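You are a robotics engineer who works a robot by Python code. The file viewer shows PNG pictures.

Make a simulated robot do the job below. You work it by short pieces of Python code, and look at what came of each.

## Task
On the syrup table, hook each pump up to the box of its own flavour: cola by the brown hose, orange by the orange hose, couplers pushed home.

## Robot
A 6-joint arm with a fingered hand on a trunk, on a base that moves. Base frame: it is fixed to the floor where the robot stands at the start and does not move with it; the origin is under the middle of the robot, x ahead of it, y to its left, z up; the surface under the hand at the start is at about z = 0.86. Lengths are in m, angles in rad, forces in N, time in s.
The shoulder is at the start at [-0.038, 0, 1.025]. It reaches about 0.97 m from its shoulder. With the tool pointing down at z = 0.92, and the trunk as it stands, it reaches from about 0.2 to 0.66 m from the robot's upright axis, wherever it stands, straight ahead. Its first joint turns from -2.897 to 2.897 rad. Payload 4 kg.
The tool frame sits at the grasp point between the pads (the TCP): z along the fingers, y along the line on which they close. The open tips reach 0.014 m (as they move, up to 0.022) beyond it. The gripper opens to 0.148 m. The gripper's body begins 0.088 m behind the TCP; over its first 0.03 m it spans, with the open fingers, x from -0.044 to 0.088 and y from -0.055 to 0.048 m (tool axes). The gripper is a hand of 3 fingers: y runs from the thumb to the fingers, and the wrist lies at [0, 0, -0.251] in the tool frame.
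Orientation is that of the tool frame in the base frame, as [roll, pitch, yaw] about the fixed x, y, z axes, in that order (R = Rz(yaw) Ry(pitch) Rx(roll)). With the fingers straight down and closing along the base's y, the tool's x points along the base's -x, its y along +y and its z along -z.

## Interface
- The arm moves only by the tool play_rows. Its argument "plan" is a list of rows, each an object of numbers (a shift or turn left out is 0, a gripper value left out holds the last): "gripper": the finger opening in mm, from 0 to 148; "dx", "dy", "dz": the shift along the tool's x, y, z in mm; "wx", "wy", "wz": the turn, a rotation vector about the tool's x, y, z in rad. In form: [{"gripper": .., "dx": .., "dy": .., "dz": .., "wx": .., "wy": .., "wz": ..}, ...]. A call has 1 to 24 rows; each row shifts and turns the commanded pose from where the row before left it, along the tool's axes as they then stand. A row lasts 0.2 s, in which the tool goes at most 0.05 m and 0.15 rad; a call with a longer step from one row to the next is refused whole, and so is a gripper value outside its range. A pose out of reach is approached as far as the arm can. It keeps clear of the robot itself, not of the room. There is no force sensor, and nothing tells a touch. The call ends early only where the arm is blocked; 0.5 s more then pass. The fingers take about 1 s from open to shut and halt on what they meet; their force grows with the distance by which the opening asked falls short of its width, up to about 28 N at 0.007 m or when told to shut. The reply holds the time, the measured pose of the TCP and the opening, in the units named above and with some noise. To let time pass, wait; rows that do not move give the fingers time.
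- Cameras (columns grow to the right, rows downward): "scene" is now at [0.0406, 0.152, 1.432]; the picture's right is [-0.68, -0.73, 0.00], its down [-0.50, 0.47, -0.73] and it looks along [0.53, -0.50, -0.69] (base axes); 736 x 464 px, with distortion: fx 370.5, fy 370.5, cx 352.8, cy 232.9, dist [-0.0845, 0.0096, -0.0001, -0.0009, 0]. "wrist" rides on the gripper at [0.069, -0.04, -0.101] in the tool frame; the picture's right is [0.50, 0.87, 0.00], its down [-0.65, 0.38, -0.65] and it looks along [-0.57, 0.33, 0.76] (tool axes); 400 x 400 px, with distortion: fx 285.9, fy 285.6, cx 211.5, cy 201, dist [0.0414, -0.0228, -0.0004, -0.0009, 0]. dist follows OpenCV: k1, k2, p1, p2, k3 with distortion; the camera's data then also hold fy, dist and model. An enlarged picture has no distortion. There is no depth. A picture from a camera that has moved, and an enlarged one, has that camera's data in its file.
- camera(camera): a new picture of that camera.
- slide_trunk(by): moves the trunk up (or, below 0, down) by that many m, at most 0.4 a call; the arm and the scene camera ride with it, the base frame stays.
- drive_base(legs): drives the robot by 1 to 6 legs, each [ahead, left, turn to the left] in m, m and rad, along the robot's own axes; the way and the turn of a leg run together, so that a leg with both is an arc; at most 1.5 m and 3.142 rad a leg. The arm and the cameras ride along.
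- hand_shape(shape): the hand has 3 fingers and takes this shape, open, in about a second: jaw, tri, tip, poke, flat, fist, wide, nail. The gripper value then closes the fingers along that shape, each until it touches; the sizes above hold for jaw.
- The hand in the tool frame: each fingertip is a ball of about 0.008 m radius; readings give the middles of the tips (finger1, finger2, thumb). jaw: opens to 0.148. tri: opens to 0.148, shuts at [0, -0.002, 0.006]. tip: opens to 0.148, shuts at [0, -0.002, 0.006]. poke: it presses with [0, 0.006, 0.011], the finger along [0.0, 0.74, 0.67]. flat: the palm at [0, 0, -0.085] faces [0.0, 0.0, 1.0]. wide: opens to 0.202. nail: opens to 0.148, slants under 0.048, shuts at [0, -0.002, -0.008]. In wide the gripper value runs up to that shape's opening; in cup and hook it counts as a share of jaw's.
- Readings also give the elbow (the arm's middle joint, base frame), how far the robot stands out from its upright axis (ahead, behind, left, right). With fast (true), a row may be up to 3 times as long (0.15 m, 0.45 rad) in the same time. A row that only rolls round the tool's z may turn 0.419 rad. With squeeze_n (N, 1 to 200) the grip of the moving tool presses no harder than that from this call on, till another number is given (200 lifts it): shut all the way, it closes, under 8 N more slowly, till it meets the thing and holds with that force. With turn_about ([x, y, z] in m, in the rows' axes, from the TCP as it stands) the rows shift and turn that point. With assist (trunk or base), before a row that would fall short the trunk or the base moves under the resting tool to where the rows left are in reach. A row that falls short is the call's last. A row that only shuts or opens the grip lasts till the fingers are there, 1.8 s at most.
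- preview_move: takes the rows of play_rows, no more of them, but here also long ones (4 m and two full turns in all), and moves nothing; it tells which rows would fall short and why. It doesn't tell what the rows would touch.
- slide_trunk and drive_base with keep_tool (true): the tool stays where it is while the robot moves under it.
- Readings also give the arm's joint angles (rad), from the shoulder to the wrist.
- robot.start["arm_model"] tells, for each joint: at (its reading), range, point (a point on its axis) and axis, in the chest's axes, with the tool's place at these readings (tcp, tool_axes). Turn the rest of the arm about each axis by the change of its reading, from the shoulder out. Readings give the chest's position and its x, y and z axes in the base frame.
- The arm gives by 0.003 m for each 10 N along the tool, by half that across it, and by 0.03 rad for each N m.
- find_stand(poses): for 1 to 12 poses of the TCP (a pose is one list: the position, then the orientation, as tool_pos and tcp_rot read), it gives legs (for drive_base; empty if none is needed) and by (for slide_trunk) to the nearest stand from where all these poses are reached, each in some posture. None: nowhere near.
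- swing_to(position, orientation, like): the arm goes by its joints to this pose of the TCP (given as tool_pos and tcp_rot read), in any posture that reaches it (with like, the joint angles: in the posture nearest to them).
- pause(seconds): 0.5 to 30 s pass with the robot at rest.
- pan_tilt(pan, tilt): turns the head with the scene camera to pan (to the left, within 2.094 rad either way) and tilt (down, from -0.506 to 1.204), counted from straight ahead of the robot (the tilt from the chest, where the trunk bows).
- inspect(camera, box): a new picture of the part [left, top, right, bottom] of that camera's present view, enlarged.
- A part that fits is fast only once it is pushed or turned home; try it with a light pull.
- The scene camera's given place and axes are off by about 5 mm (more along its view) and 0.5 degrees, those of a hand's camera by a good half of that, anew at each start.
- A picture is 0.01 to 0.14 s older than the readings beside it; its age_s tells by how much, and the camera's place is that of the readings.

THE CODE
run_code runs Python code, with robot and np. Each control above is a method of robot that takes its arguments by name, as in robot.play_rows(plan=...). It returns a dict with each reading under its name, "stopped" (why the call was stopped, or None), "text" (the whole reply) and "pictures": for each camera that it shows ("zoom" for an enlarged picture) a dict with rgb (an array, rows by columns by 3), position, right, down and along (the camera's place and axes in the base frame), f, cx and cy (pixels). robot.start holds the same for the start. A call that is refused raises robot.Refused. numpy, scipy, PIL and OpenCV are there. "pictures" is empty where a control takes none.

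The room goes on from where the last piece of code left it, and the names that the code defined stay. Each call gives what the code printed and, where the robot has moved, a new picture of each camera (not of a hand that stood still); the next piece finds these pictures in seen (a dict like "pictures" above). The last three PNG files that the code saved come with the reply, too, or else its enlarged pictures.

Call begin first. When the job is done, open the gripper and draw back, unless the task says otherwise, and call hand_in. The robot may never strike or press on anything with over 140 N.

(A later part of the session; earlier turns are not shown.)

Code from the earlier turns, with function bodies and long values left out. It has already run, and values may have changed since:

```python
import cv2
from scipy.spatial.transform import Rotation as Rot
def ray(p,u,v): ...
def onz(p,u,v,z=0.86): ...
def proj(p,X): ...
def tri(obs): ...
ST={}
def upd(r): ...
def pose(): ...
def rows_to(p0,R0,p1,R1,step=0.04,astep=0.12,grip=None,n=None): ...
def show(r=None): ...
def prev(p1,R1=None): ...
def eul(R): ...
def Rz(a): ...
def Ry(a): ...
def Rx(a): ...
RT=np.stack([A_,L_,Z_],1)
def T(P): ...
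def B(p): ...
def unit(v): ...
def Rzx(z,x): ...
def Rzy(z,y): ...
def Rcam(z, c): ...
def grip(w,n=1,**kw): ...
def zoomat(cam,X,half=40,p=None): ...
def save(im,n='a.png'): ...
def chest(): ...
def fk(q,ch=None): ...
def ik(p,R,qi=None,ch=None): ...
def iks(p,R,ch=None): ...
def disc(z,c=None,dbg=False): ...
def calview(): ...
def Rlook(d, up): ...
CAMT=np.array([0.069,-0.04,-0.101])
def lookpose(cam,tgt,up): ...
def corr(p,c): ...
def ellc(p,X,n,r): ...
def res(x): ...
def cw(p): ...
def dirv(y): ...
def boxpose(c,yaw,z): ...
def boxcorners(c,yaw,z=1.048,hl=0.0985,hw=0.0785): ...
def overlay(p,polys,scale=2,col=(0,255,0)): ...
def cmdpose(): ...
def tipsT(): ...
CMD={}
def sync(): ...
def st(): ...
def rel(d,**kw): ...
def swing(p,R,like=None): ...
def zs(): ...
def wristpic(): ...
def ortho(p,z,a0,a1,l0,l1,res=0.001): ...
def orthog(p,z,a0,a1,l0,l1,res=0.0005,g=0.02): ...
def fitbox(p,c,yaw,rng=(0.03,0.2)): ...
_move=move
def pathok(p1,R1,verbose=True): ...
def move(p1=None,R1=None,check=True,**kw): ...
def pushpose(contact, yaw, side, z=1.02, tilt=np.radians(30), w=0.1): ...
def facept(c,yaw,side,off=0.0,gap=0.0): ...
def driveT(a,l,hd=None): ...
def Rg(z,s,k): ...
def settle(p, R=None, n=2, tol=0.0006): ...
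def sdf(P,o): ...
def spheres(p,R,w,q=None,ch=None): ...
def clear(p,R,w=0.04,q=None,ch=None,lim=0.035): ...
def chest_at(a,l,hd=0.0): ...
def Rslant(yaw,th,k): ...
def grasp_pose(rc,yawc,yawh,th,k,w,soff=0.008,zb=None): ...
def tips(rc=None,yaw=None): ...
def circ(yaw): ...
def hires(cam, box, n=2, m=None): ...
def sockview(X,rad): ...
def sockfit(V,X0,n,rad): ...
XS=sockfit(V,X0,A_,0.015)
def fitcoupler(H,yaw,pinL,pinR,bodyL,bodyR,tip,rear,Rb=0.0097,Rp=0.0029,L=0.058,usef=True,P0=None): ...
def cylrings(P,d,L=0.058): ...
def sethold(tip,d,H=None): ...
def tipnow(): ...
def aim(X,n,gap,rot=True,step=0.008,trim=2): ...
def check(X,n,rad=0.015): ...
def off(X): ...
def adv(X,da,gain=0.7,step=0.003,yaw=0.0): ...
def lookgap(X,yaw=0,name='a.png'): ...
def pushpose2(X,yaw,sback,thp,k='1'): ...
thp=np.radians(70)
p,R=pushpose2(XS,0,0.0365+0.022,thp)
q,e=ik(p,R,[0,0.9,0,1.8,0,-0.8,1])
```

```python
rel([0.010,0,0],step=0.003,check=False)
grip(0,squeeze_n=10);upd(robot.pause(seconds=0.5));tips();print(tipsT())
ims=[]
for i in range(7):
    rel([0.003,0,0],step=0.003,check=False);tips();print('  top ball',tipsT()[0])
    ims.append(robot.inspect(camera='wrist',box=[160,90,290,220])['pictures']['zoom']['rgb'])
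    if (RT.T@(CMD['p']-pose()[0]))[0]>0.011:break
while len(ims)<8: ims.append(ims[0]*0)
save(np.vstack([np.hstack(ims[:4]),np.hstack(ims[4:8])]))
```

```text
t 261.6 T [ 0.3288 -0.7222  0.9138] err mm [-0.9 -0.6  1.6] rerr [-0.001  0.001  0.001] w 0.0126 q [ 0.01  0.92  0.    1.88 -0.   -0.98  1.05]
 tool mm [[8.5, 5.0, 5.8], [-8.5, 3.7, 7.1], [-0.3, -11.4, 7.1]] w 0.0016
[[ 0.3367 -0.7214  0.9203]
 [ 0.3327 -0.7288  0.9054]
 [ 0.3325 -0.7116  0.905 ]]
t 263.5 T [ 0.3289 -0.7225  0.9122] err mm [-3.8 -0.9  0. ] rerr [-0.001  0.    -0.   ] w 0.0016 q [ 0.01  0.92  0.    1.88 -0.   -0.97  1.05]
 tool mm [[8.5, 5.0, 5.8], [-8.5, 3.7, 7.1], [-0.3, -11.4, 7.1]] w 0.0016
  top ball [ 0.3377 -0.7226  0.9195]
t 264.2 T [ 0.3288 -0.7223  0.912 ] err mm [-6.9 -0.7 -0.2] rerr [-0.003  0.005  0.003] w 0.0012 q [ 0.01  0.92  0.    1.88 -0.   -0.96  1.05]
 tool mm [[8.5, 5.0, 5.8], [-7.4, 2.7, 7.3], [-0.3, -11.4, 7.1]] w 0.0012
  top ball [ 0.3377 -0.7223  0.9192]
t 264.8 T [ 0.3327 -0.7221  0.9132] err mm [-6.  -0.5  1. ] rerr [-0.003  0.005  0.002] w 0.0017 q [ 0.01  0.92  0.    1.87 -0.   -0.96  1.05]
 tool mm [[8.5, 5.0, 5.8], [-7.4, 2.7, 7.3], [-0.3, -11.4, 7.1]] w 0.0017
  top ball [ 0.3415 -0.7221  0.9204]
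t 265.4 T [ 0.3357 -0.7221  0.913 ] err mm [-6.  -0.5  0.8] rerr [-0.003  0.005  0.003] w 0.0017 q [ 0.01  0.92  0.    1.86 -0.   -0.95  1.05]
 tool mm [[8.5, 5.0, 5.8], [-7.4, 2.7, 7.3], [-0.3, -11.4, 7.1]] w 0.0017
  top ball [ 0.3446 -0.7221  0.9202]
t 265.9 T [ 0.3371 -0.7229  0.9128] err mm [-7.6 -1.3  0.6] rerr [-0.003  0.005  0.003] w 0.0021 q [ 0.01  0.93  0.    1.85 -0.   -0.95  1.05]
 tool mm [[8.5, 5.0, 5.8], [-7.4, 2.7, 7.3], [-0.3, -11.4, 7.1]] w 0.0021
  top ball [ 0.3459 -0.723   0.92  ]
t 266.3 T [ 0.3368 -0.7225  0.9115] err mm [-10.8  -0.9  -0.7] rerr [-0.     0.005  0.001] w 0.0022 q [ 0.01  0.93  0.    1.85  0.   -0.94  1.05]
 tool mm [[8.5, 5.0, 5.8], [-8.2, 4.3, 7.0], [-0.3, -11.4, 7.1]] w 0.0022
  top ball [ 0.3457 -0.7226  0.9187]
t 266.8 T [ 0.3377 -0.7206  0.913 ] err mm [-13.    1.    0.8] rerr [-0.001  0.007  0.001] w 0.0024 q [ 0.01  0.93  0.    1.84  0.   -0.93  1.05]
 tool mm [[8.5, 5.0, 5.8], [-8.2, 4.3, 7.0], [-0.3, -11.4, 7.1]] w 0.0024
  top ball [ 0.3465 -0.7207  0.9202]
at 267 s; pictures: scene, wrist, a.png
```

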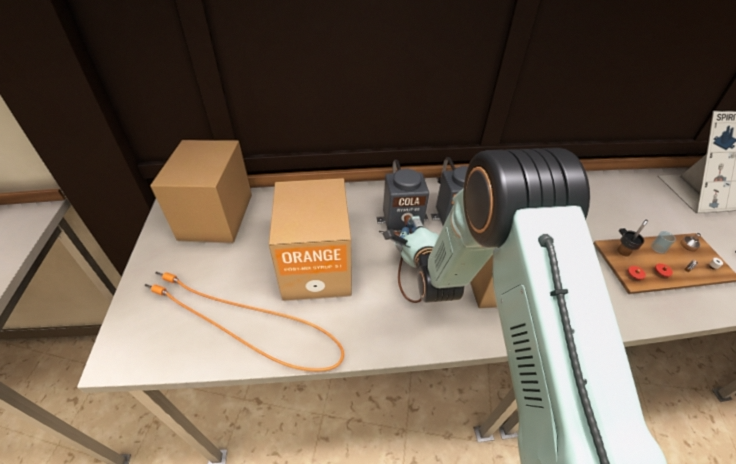

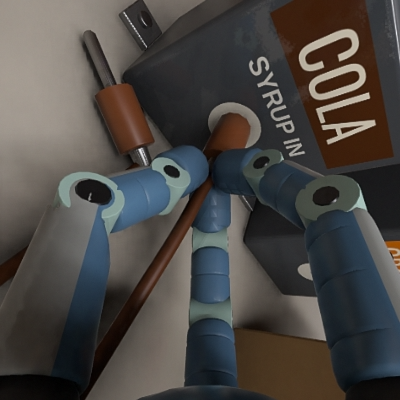

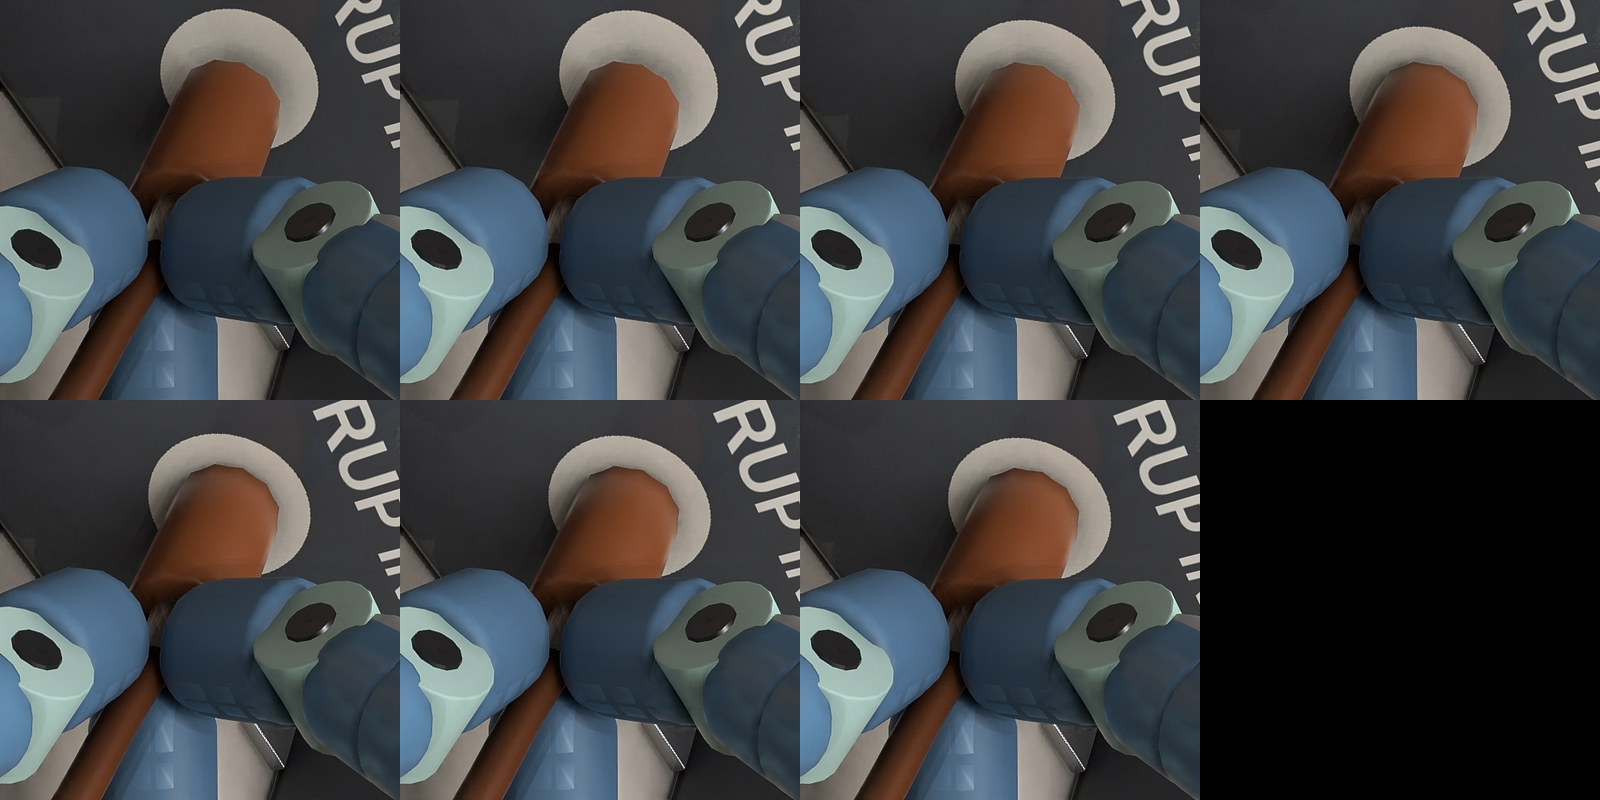

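```python
rel([-0.013,0,0],step=0.004,check=False)
rel([-0.003,0,0],step=0.003,check=False)
grip(36,squeeze_n=6);st()
rel([-0.012,0,0.0],step=0.006)
rel([-0.01,0,0.07],step=0.02)
move(B([0.30,-0.72,1.08]),Rslant(0,np.radians(45),'1'),grip=148)
R=Rslant(0,np.radians(35),'1')
p=B([0.378,-0.66,1.23])-R@CAMT
move(p,R)
z=lookgap(XS)
save(zoomat('scene',XS,38)['rgb'],'b.png')
```

```text
t 268.7 T [ 0.3357 -0.7204  0.9124] err mm [-2.   1.2  0.2] rerr [0.001 0.001 0.002] w 0.0019 q [ 0.01  0.92  0.    1.86 -0.   -0.96  1.05]
t 269.2 T [ 0.3344 -0.7215  0.913 ] err mm [-0.3  0.1  0.8] rerr [-0.002  0.     0.002] w 0.0015 q [ 0.01  0.92  0.    1.87 -0.   -0.96  1.05]
t 270.3 T [ 0.3348 -0.7221  0.9131] err mm [ 0.1 -0.5  0.9] rerr [-0.002  0.     0.002] w 0.0354 q [ 0.01  0.92  0.    1.87 -0.   -0.96  1.05]
t 271.0 T [ 0.3223 -0.7224  0.9112] err mm [-0.4 -0.8 -1. ] rerr [-0.001 -0.001 -0.001] w 0.0347 q [ 0.01  0.92  0.    1.91 -0.   -0.99  1.05]
t 272.3 T [ 0.3116 -0.721   0.9811] err mm [-1.1  0.6 -1.1] rerr [-0.001 -0.     0.001] w 0.0347 q [ 0.01  0.73  0.    2.01 -0.   -0.92  1.05]
t 273.6 T [ 0.2982 -0.7211  1.0813] err mm [-1.8 -1.1  1.3] rerr [ 0.003 -0.004  0.002] w 0.1477 q [0.01 0.4  0.   1.85 0.05 0.01 1.  ]
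t 274.8 T [ 0.402  -0.7289  1.1241] err mm [-1.4  0.3 -0.4] rerr [-0.002  0.001  0.001] w 0.148 q [0.02 0.66 0.   1.14 0.01 0.64 1.02]
at 275 s; pictures: scene, wrist, a.png, b.png
```

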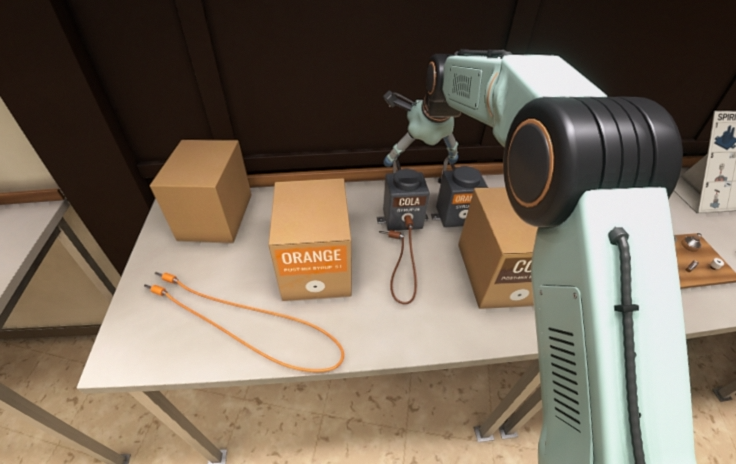

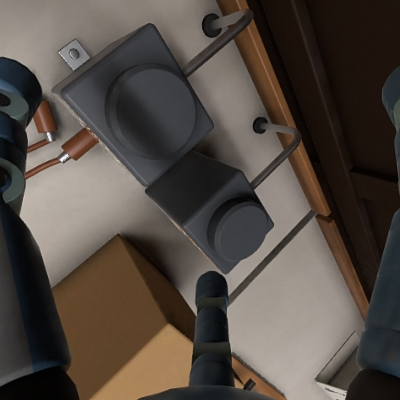

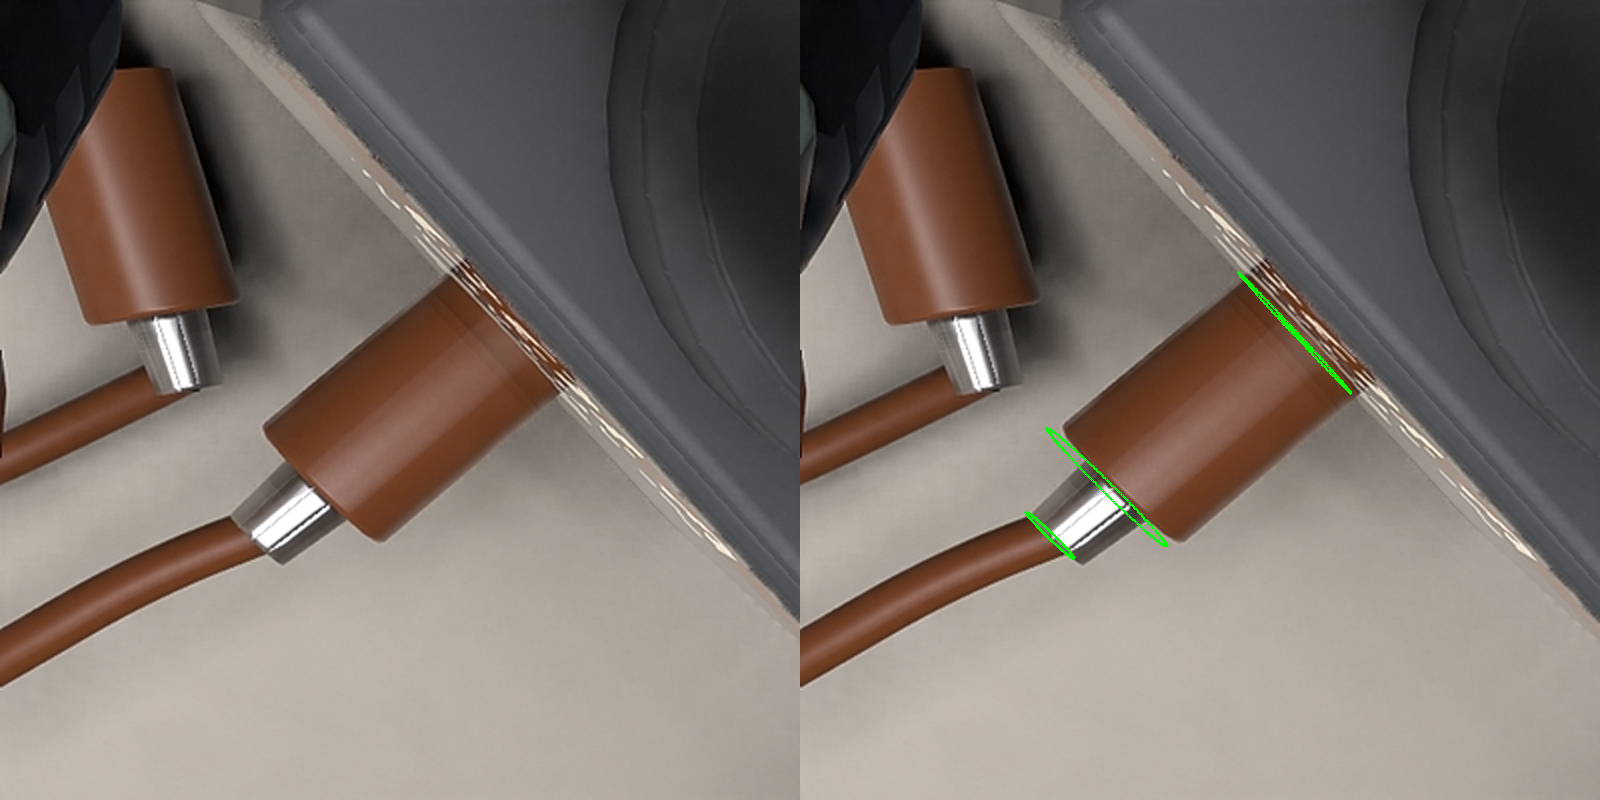

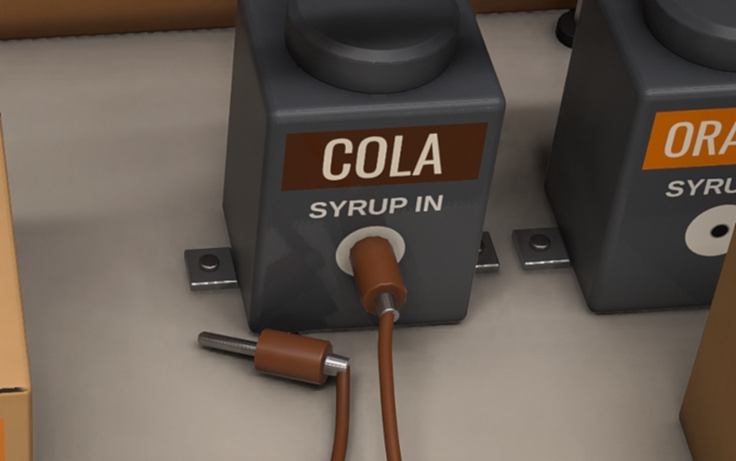

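```python
R=Rslant(0,np.radians(15),'1')
p=B([0.27,-0.61,1.20])-R@CAMT;print(T(p),clear(p,R,0.148))
move(p,R)
w1=cw(hires('wrist',[60,0,360,300],2))
p=B([0.22,-0.70,1.20])-R@CAMT;print(T(p),clear(p,R,0.148))
move(p,R)
w2=cw(hires('wrist',[20,0,320,300],2))
save(np.hstack([orthog(x,0.868,0.12,0.42,-0.82,-0.58,0.0004,0.02) for x in (w1,w2)]))
```

```text
[ 0.2577 -0.6791  1.0922] []
t 276.2 T [ 0.2576 -0.6808  1.0922] err mm [-0.2 -1.7  0. ] rerr [ 0.001  0.004 -0.001] w 0.148 q [-0.07  0.47  0.    1.47 -0.03  0.85  1.14]
Traceback (most recent call last):
  File "code56", line 4, in <module>
    w1=cw(hires('wrist',[60,0,360,300],2))
          ~~~~~^^^^^^^^^^^^^^^^^^^^^^^^^^
  File "code44", line 11, in hires
    z=robot.inspect(camera=cam,box=bx)['pictures']['zoom'];k=P['f']/z['f']
      ~~~~~~~~~~~~~^^^^^^^^^^^^^^^^^^^
Refused: -1 is not a number from 0 to 400
at 276 s; pictures: scene, wrist, 443_zoom.png
```

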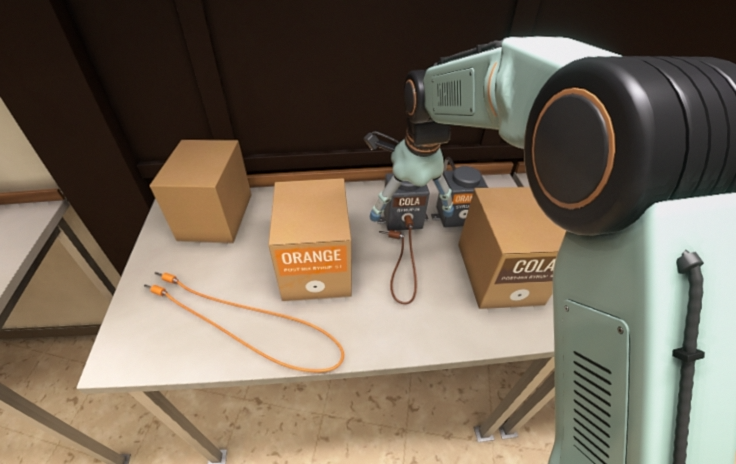

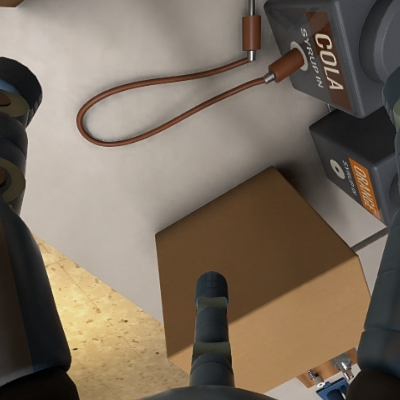

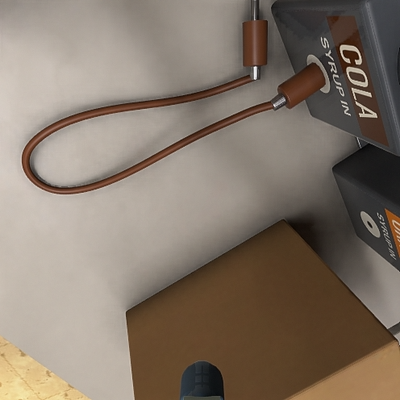

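```python
w1=cw(hires('wrist',[60,3,320,200],2))
p=B([0.20,-0.62,1.16])-R@CAMT+np.array([0,0,0]);
R2=Rslant(0.5,np.radians(25),'1');p=B([0.17,-0.70,1.17])-R2@CAMT;print(T(p),clear(p,R2,0.148))
move(p,R2)
w2=cw(hires('wrist',[20,3,380,300],2))
save(np.hstack([orthog(x,0.868,0.12,0.42,-0.82,-0.58,0.0004,0.02) for x in (w1,w2)]))
```

```text
[ 0.209  -0.7575  1.0617] ['fing-cola -1']
t 278.3 T [ 0.2067 -0.7563  1.0608] err mm [-2.2  1.2 -0.9] rerr [-0.004 -0.002 -0.001] w 0.148 q [ 0.19  0.36  0.    1.81  0.52  0.59 -0.02]
at 278 s; pictures: scene, wrist, a.png
```

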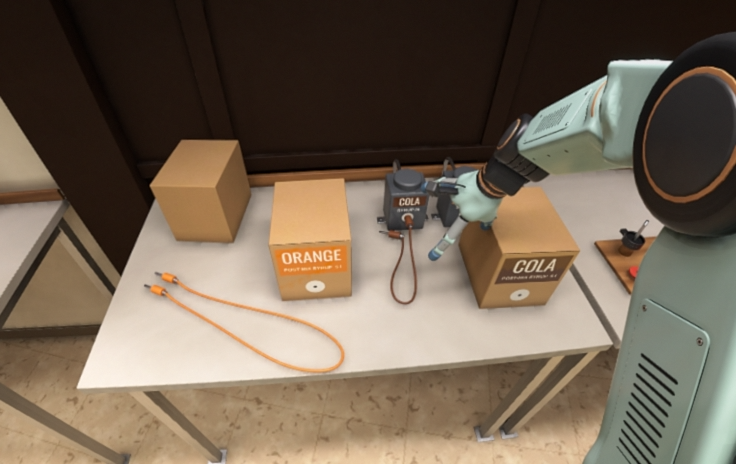

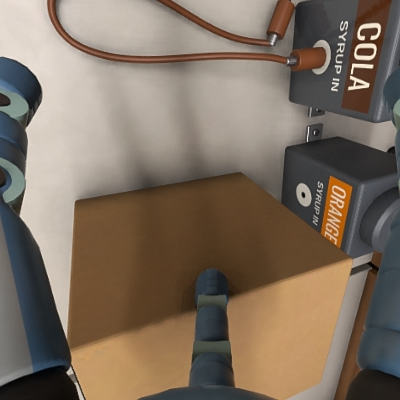

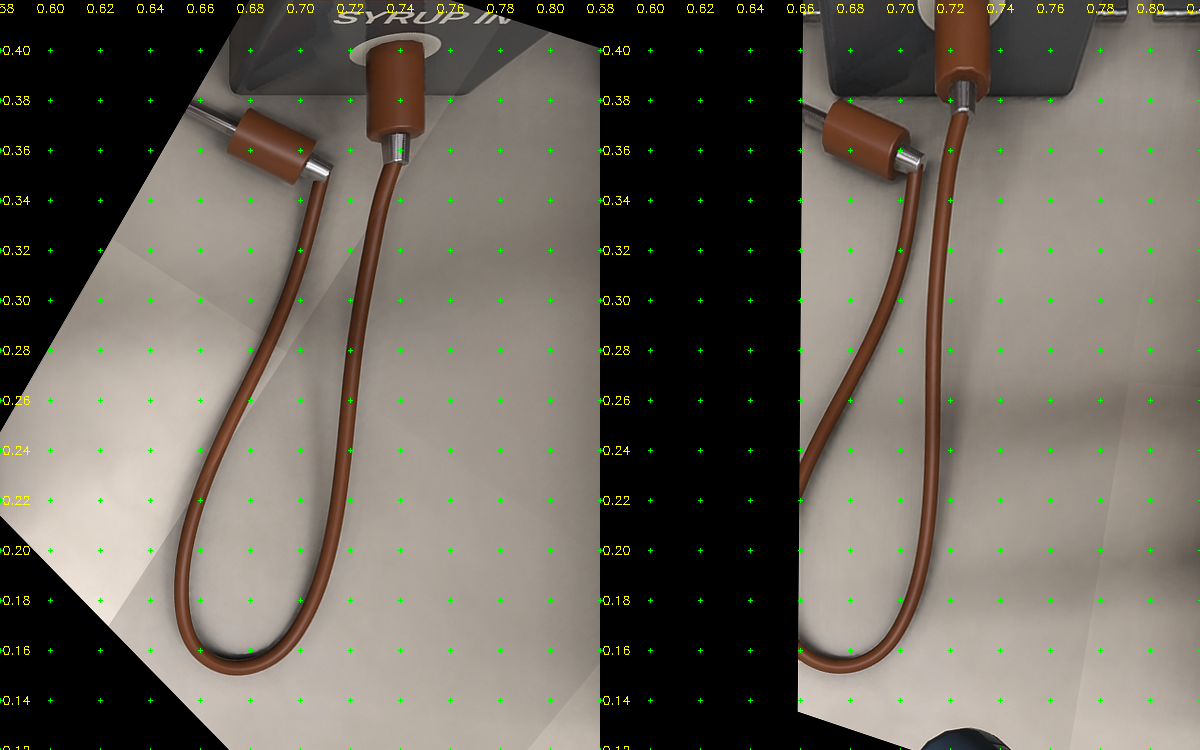

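```python
def pathok(p1,R1,allow=(),w=None,margin=0.003):
    p0,R0=CMD['p'],CMD['R'];rv=Rot.from_matrix(R0.T@R1).as_rotvec()
    n=max(1,int(np.ceil(max(np.linalg.norm(p1-p0)/0.025,np.linalg.norm(rv)/0.15))));q=np.array(ST['joint angles'])
    w=max(ST['gripper_width'],0 if w is None else w/1000)
    for i in range(1,n+1):
        p=p0+(p1-p0)*i/n;R=R0@Rot.from_rotvec(rv*i/n).as_matrix()
        qn,e=ik(p,R,q)
        if e>1e-3: print('IK fail',i,n,np.round(qn,2),e);return False
        if np.abs(qn-q).max()>0.9: print('joint jump',i,n,np.round(q,2),np.round(qn,2));return False
        q=qn
        c=[x for x in clear(p,R,w,q,lim=margin) if x.split()[0] not in allow]
        if c: print('clash',i,n,T(p),c);return False
    return True
def move(p1=None,R1=None,check=True,allow=('fing-table',),**kw):
    if R1 is None:R1=CMD['R']
    if p1 is None:p1=CMD['p']
    if check and not pathok(np.array(p1,float),R1,allow,kw.get('grip')): raise RuntimeError('path refused')
    r=_move(p1,R1,**kw)
    if 'short' in r['text']: print(r['text'][:300]);sync()
    return r
rel([0,0.04,0.04],check=False)
grip(60)
Rv=Rg([0,0,-1],dirv(np.radians(-111)),'t')
move(B([0.29,-0.694,1.06]),Rv)
grip(24,squeeze_n=6)
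move(B([0.295,-0.694,0.93]),Rv,step=0.025)
move(B([0.295,-0.694,0.89]),Rv,step=0.012)
save(zoomat('wrist',pose()[0],110)['rgb'],'a.png')
save(zoomat('scene',pose()[0],50)['rgb'],'b.png')
```

```text
t 279.2 T [ 0.2063 -0.7177  1.1007] err mm [-2.7 -0.2 -1. ] rerr [-0.007 -0.002 -0.004] w 0.148 q [0.11 0.29 0.   1.79 0.41 0.64 0.16]
t 285.0 T [ 0.2877 -0.6943  1.0589] err mm [-2.3 -0.3 -1.1] rerr [-0.002  0.001 -0.002] w 0.0598 q [-0.03  0.78  0.    0.98 -0.    1.29 -1.16]
t 288.8 T [ 0.2944 -0.6935  0.9295] err mm [-0.6  0.5 -0.5] rerr [-0.002  0.001 -0.002] w 0.0242 q [-0.03  0.94  0.    1.06 -0.    1.05 -1.16]
t 290.0 T [ 0.2926 -0.6935  0.891 ] err mm [-2.4  0.5  1. ] rerr [-0.002  0.001 -0.002] w 0.0243 q [-0.03  1.    0.    1.06 -0.01  0.99 -1.16]
at 290 s; pictures: scene, wrist, a.png, b.png
```

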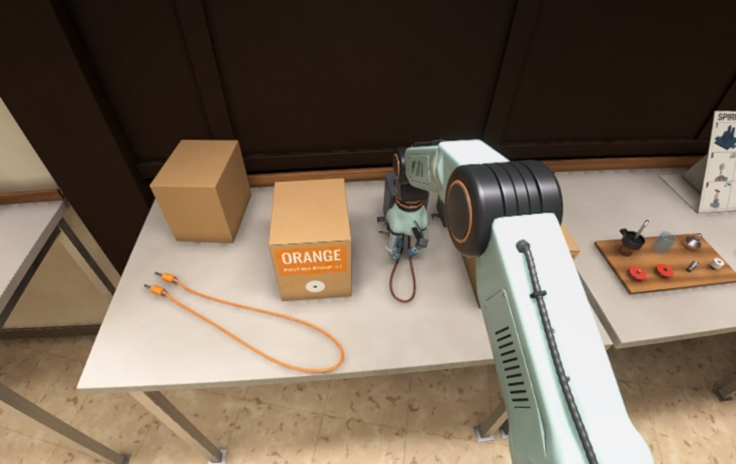

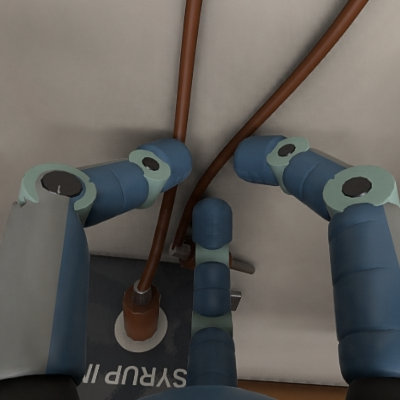

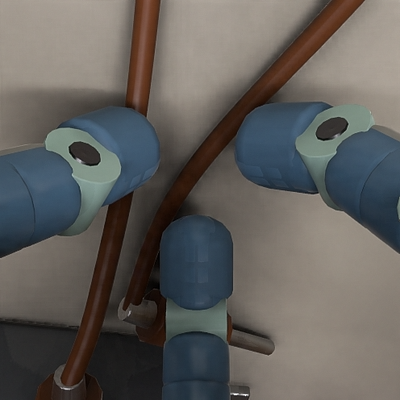

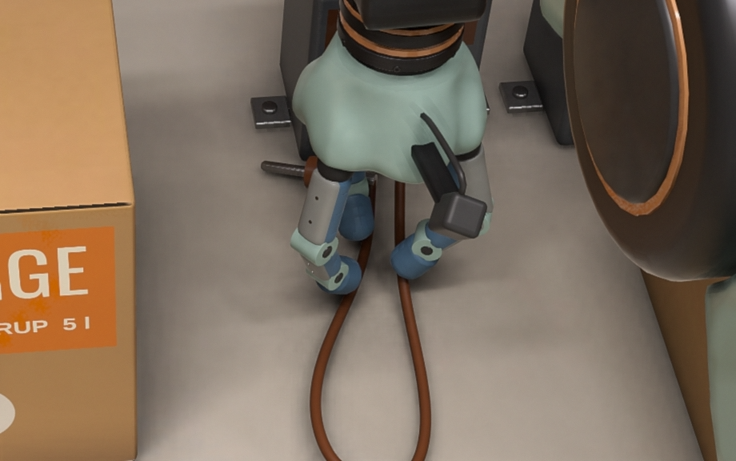

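```python
rel([0,0,0.02],step=0.01)
rel([0.002,0.014,0],step=0.01)
rel([0,0,-0.028],step=0.008)
rel([0,-0.010,0],step=0.005)
rel([0,0,-0.007],step=0.004);print(tipsT())
save(zoomat('wrist',pose()[0],110)['rgb'],'a.png')
save(zoomat('scene',pose()[0],50)['rgb'],'b.png')
```

```text
t 291.2 T [ 0.2946 -0.6949  0.9095] err mm [-0.4 -0.9 -0.5] rerr [-0.002  0.001 -0.002] w 0.0253 q [-0.03  0.96  0.    1.06 -0.    1.02 -1.16]
t 292.0 T [ 0.297  -0.6816  0.9109] err mm [-0.  -1.6  0.9] rerr [-0.002  0.001 -0.002] w 0.0247 q [-0.05  0.98  0.    1.04 -0.01  1.03 -1.13]
t 293.2 T [ 0.2973 -0.6807  0.8823] err mm [ 0.3 -0.7  0.3] rerr [-0.004 -0.003 -0.003] w 0.0242 q [-0.05  1.02  0.    1.04 -0.01  0.99 -1.13]
t 294.2 T [ 0.2984 -0.6893  0.8829] err mm [1.4 0.7 0.9] rerr [-0.001 -0.002 -0.003] w 0.0233 q [-0.04  1.02  0.    1.04 -0.01  0.99 -1.15]
t 295.0 T [ 0.2973 -0.6914  0.8783] err mm [ 0.3 -1.4  3.3] rerr [-0.006 -0.003 -0.002] w 0.0239 q [-0.04  1.02  0.    1.04 -0.01  0.98 -1.15]
[[ 0.284  -0.6756  0.8724]
 [ 0.3171 -0.6882  0.8718]
 [ 0.2903 -0.7085  0.8731]]
at 295 s; pictures: scene, wrist, a.png, b.png
```

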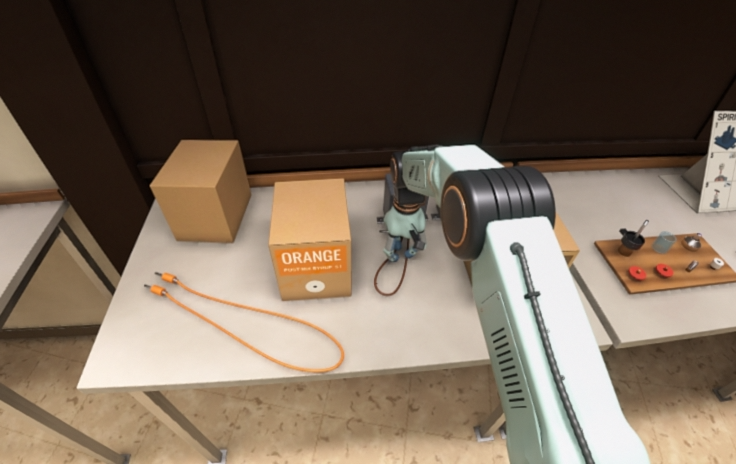

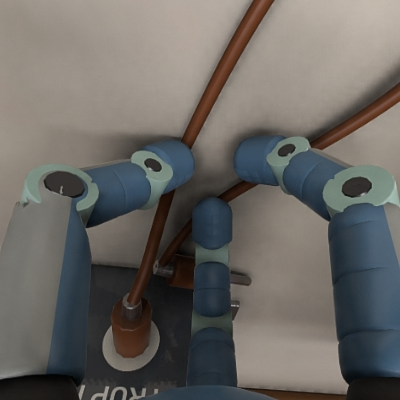

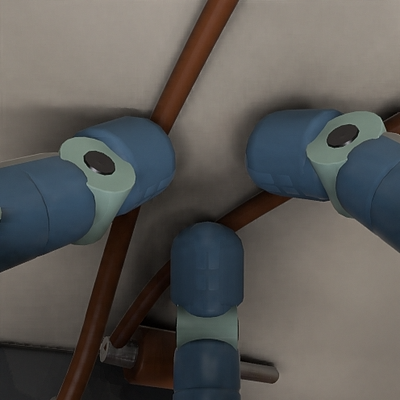

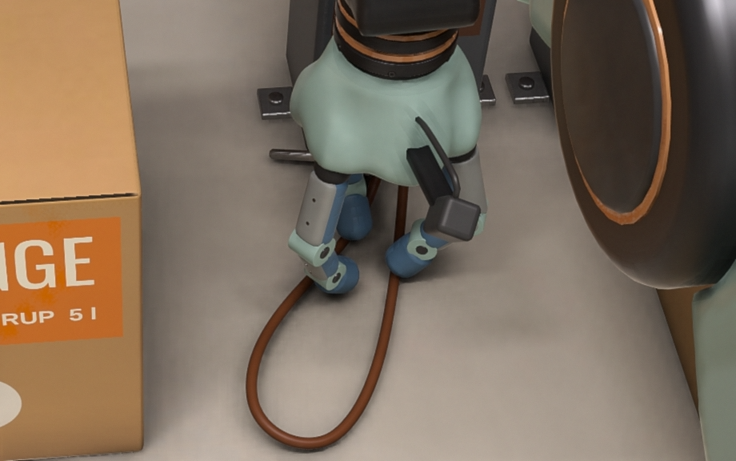

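```python
rel([0,0,0.05],step=0.012)
move(B([0.27,-0.69,1.03]),grip=100)
def survey(box=(30,3,370,330),z=0.866,a0=0.12,a1=0.42,l0=-0.84,l1=-0.56,res=0.0004,g=0.02,name='a.png'):
    w=cw(hires('wrist',list(box),2));save(orthog(w,z,a0,a1,l0,l1,res,g),name);return w
move(B([0.19,-0.70,1.05]),Ry(0)@CMD['R'],grip=130)
w1=survey()
```

```text
t 296.4 T [ 0.2963 -0.6893  0.9257] err mm [-0.7  0.7  0.7] rerr [-0.003 -0.002 -0.002] w 0.0238 q [-0.04  0.95  0.    1.05 -0.    1.05 -1.15]
t 297.5 T [ 0.2686 -0.6898  1.03  ] err mm [-1.4  0.2  0. ] rerr [-0.002 -0.003 -0.002] w 0.098 q [-0.04  0.74  0.    1.15 -0.    1.16 -1.15]
t 298.6 T [ 0.1885 -0.7016  1.0495] err mm [-1.5 -1.6 -0.5] rerr [-0.001 -0.003 -0.003] w 0.1296 q [-0.03  0.5   0.    1.53 -0.    1.02 -1.16]
at 299 s; pictures: scene, wrist, a.png
```

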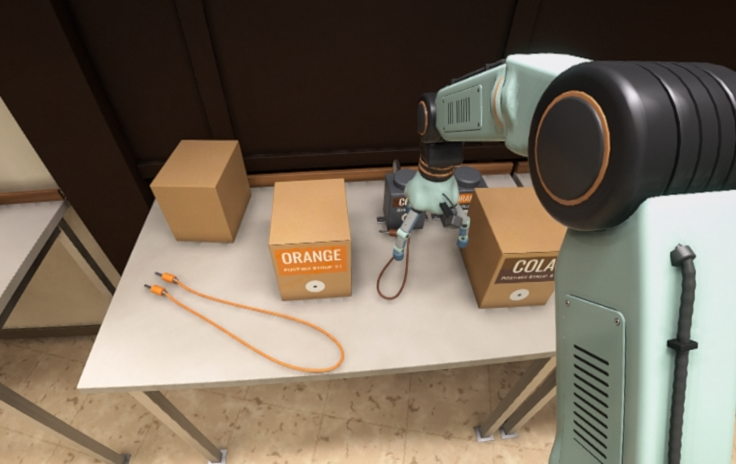

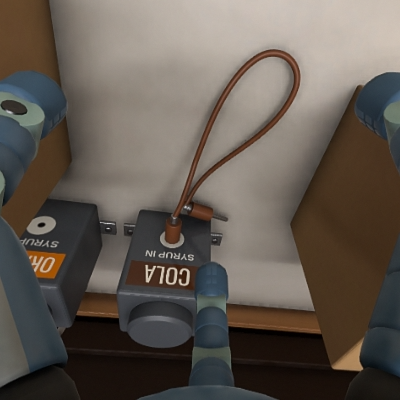

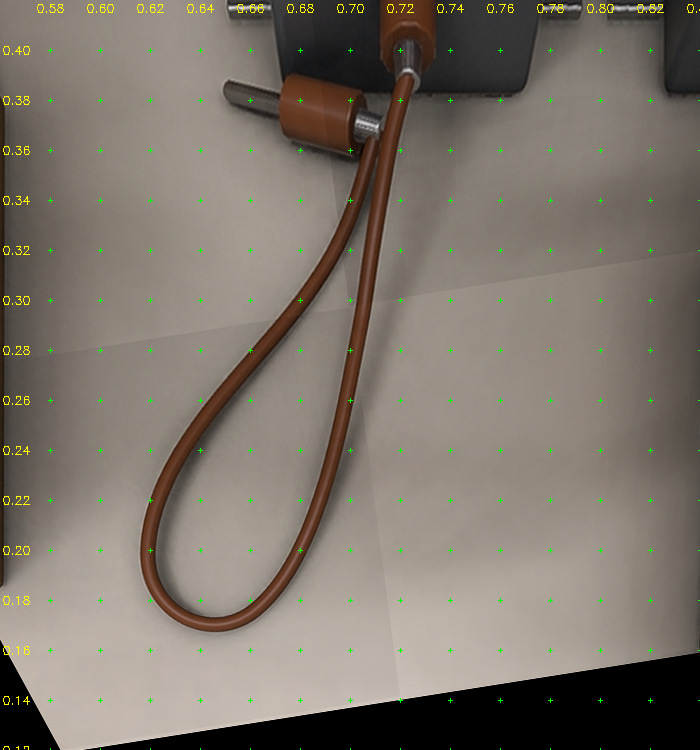

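```python
Rv=Rg([0,0,-1],dirv(np.radians(231)),'t')
pc=np.array([0.255,-0.6415,0])+dirv(np.radians(51))*0.003
grip(34,squeeze_n=6)
move(B(pc+[0,0,0.93]),Rv,step=0.025)
move(B(pc+[0,0,0.888]),Rv,step=0.012);settle(B(pc+[0,0,0.888]))
save(zoomat('wrist',pose()[0],110)['rgb'],'b.png')
rel([0,0,-0.0135],step=0.005);print(tipsT())
save(zoomat('wrist',pose()[0],110)['rgb'],'a.png')
```

```text
t 302.7 T [ 0.2558 -0.6381  0.93  ] err mm [-1.1  1.   0. ] rerr [-0.001  0.003  0.   ] w 0.0332 q [-0.12  0.84  0.    1.26 -0.02  0.96 -0.75]
t 304.0 T [ 0.2566 -0.6397  0.888 ] err mm [-0.2 -0.5  0. ] rerr [-0.002  0.     0.001] w 0.0332 q [-0.12  0.91  0.    1.26 -0.01  0.88 -0.75]
t 304.0 T [ 0.2566 -0.6397  0.888 ] err mm [-0.2 -0.5  0. ] rerr [-0.002  0.     0.001] w 0.0332 q [-0.12  0.91  0.    1.26 -0.01  0.88 -0.75]
t 304.9 T [ 0.256  -0.6379  0.8744] err mm [-0.9  1.3 -0.1] rerr [-0.002  0.     0.001] w 0.0336 q [-0.12  0.93  0.    1.25 -0.02  0.87 -0.75]
[[ 0.2477 -0.6148  0.8682]
 [ 0.2798 -0.6415  0.8685]
 [ 0.2397 -0.6573  0.8681]]
at 305 s; pictures: scene, wrist, b.png, a.png
```

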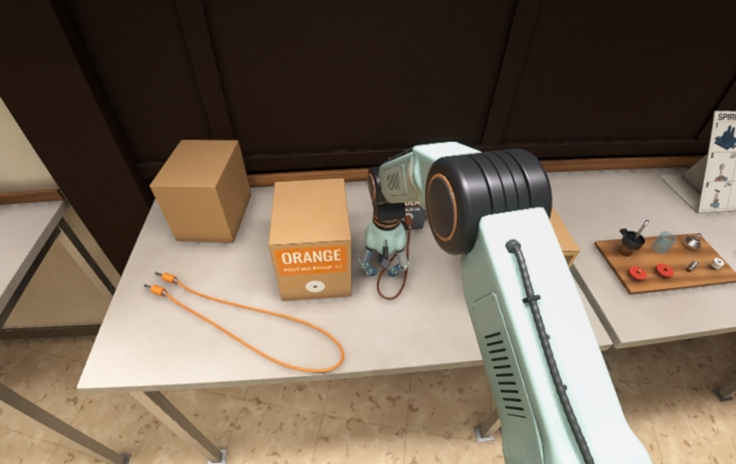

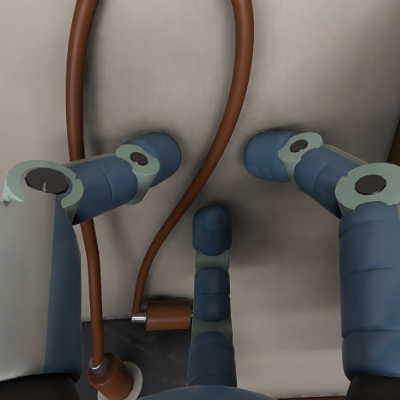

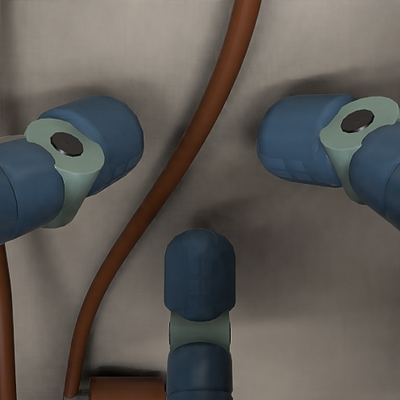

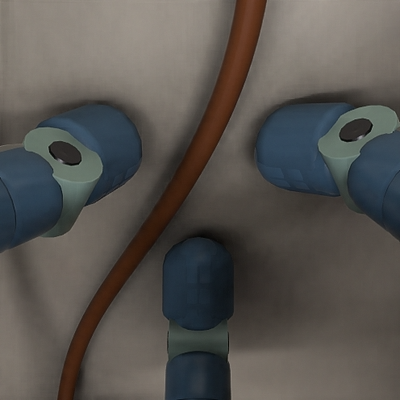

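```python
rel([0,0,-0.001],check=False)
grip(0,squeeze_n=5);upd(robot.pause(seconds=0.8));st();tips()
save(zoomat('wrist',pose()[0],110)['rgb'],'b.png')
P0=T(CMD['p']);Rp0=CMD['R'].copy();tail0=np.array([0.363,-0.711,P0[2]])
def dragto(tail,ang,dz=0.0):
    p=np.r_[tail,P0[2]+dz]+Rz(ang)@(P0-tail0)
    move(B(p),Rz(ang)@Rp0,step=0.008,astep=0.05);tips()
dragto([0.352,-0.69],np.radians(15),0.002)
```

```text
t 305.5 T [ 0.256  -0.6379  0.8742] err mm [-0.9  1.3  0.7] rerr [-0.    -0.001  0.001] w 0.0342 q [-0.12  0.93  0.    1.25 -0.02  0.87 -0.75]
t 307.0 T [ 0.2555 -0.64    0.8774] err mm [-1.4 -0.8  3.9] rerr [-0.004 -0.001  0.001] w 0.0 q [-0.12  0.93  0.    1.25 -0.02  0.87 -0.75]
 tool mm [[10.1, 6.6, 9.1], [-10.5, 7.3, 8.1], [-0.5, -12.0, 8.7]] w 0.0
t 308.8 T [ 0.2312 -0.6482  0.8762] err mm [ 0.3 -0.1  0.7] rerr [ 0.     0.004 -0.003] w 0.0 q [-0.11  0.86  0.    1.39 -0.01  0.8  -1.02]
 tool mm [[9.1, 4.8, 6.7], [-9.8, 7.3, 6.7], [0.6, -11.6, 6.8]] w 0.0
at 309 s; pictures: scene, wrist, b.png
```

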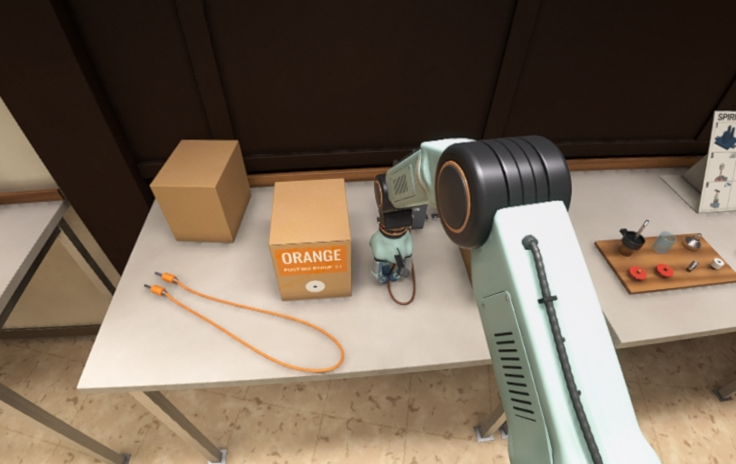

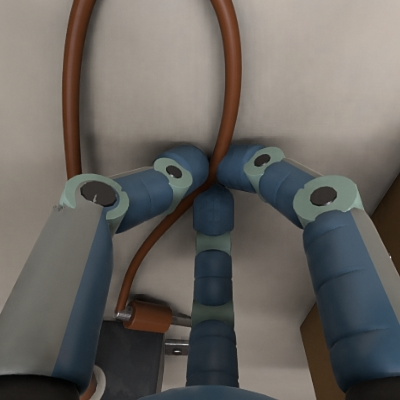

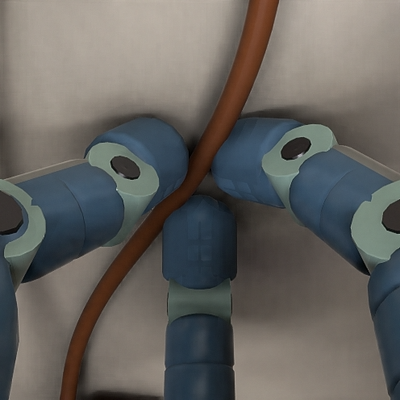

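```python
dragto([0.348,-0.668],np.radians(30),0.003)
a=wristpic()['rgb']
dragto([0.325,-0.668],np.radians(48),0.003)
b=wristpic()['rgb']
dragto([0.303,-0.670],np.radians(64),0.003)
w=wristpic()
save(np.hstack([a,b,w['rgb']]),'b.png')
save(orthog(w,0.870,0.12,0.42,-0.84,-0.56,0.0004,0.02))
```

```text
t 310.3 T [ 0.2192 -0.6591  0.8766] err mm [-1.  -0.2  0.1] rerr [ 0.002  0.003 -0.004] w 0.0 q [-0.1   0.84  0.    1.45 -0.01  0.77 -1.3 ]
 tool mm [[9.1, 4.8, 6.7], [-9.8, 7.3, 6.7], [0.0, -10.0, 7.1]] w 0.0
t 312.1 T [ 0.2004 -0.6984  0.8775] err mm [-0.2  0.4  1. ] rerr [ 0.005  0.001 -0.002] w 0.0 q [-0.03  0.79  0.    1.56  0.    0.7  -1.69]
 tool mm [[9.1, 4.8, 6.7], [-9.8, 7.3, 6.7], [0.0, -10.0, 7.1]] w 0.0
t 313.8 T [ 0.1913 -0.7335  0.878 ] err mm [-0.7  0.3  1.5] rerr [-0.001 -0.002 -0.002] w 0.0 q [ 0.03  0.77  0.    1.6   0.    0.68 -2.03]
 tool mm [[9.1, 4.8, 6.7], [-9.8, 7.3, 6.7], [0.0, -10.0, 7.1]] w 0.0
at 314 s; pictures: scene, wrist, b.png, a.png
```

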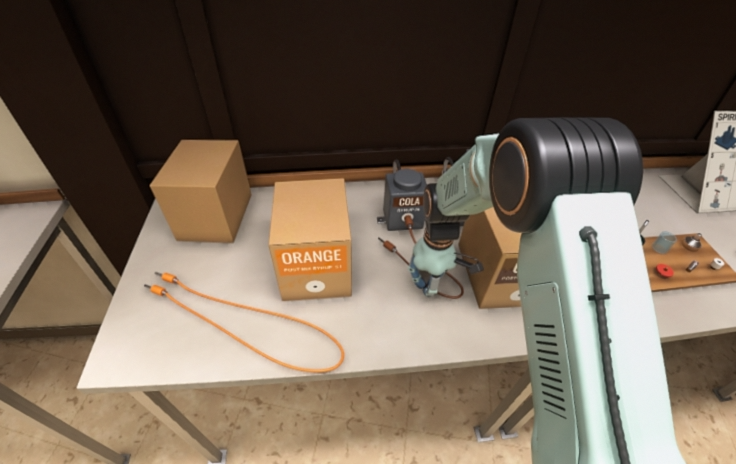

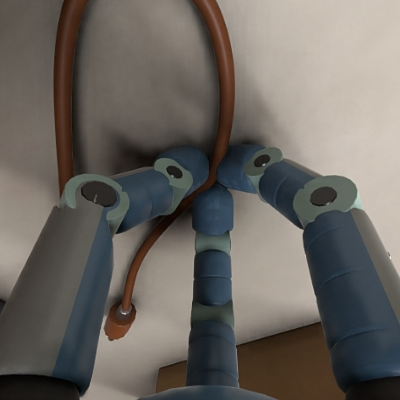

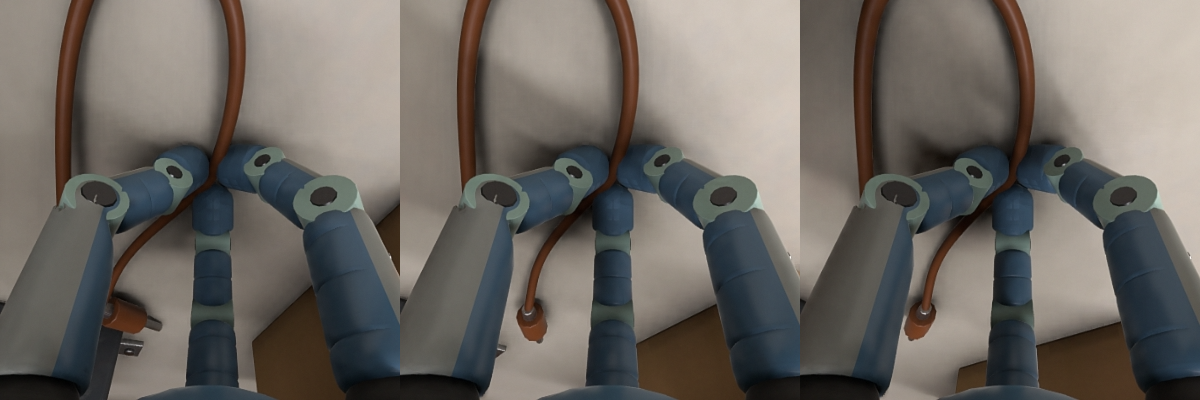

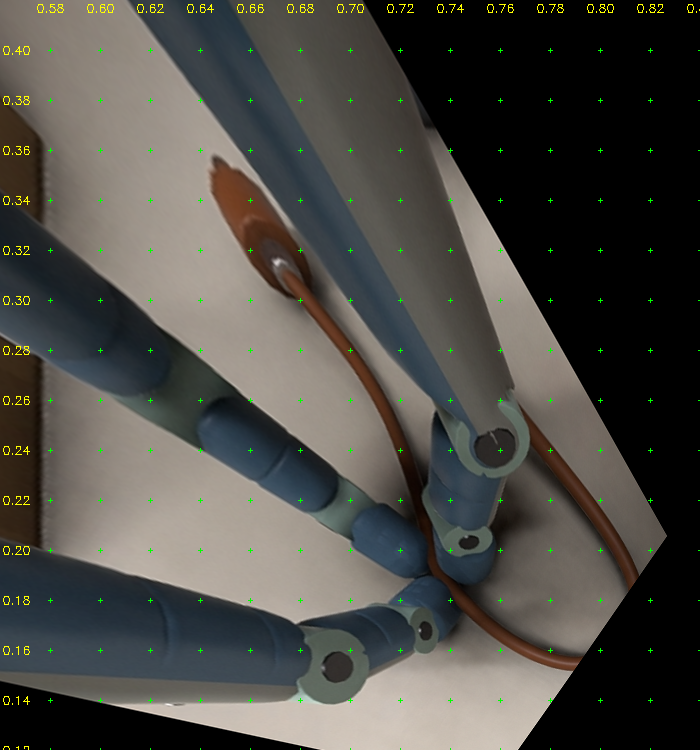

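```python
dragto([0.292,-0.662],np.radians(66),0.002)
grip(34);st()
rel([0,0,0.05],step=0.012)
Rv=Rg([0,0,-1],dirv(np.radians(250)),'t')
move(B([0.20,-0.70,1.03]),Rv,grip=110)
w1=survey(z=0.870)
```

```text
t 314.6 T [ 0.181  -0.7296  0.8766] err mm [-2.3  0.1  1.1] rerr [ 0.001 -0.002 -0.002] w 0.0 q [ 0.02  0.75  0.    1.64  0.    0.65 -2.05]
 tool mm [[9.1, 4.8, 6.7], [-9.9, 6.2, 7.0], [0.0, -10.0, 7.1]] w 0.0
t 315.6 T [ 0.1808 -0.7298  0.8767] err mm [-2.4 -0.1  1.2] rerr [ 0.001 -0.002 -0.002] w 0.0339 q [ 0.02  0.75  0.    1.64  0.    0.65 -2.05]
t 317.0 T [ 0.1821 -0.7301  0.9262] err mm [-1.1 -0.4  0.7] rerr [ 0.001 -0.002 -0.004] w 0.0338 q [ 0.03  0.66  0.    1.64  0.    0.74 -2.05]
t 318.8 T [ 0.1995 -0.7011  1.0298] err mm [-0.5 -1.1 -0.2] rerr [-0.003 -0.    -0.002] w 0.1085 q [-0.03  0.55  0.    1.51 -0.01  1.   -1.18]
at 319 s; pictures: scene, wrist, a.png
```

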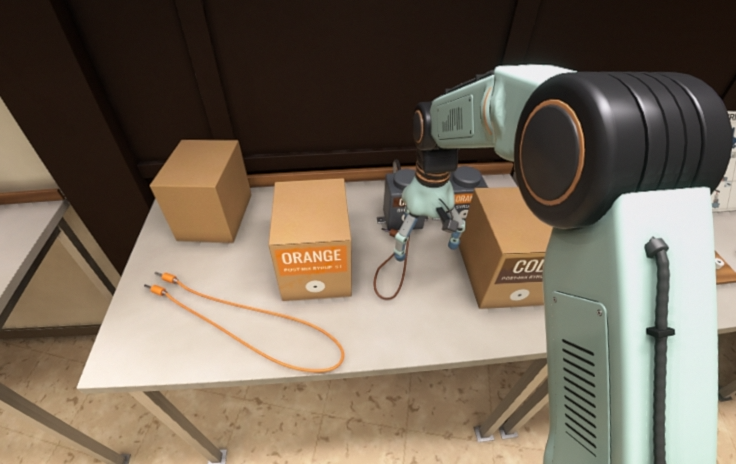

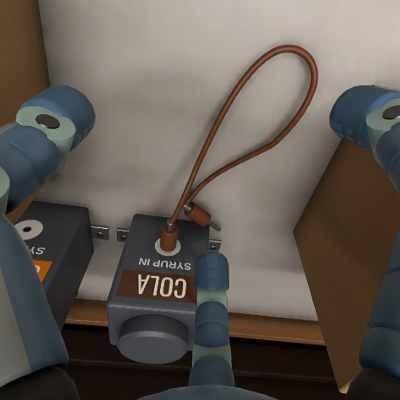

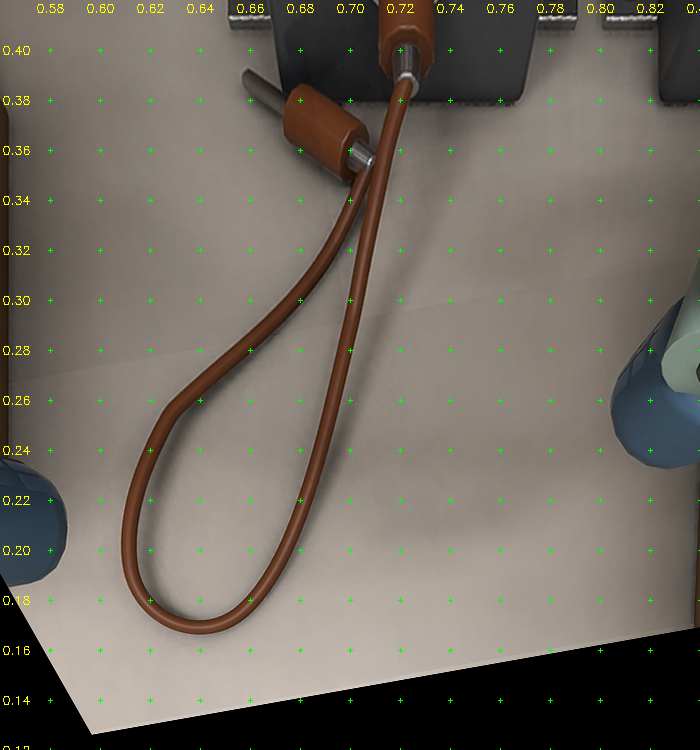

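```python
upd(robot.pause(seconds=10))
w2=survey(z=0.867)
save(zoomat('scene',B([0.27,-0.67,0.87]),50)['rgb'],'b.png')
```

```text
at 329 s; pictures: scene, wrist, a.png, b.png
```

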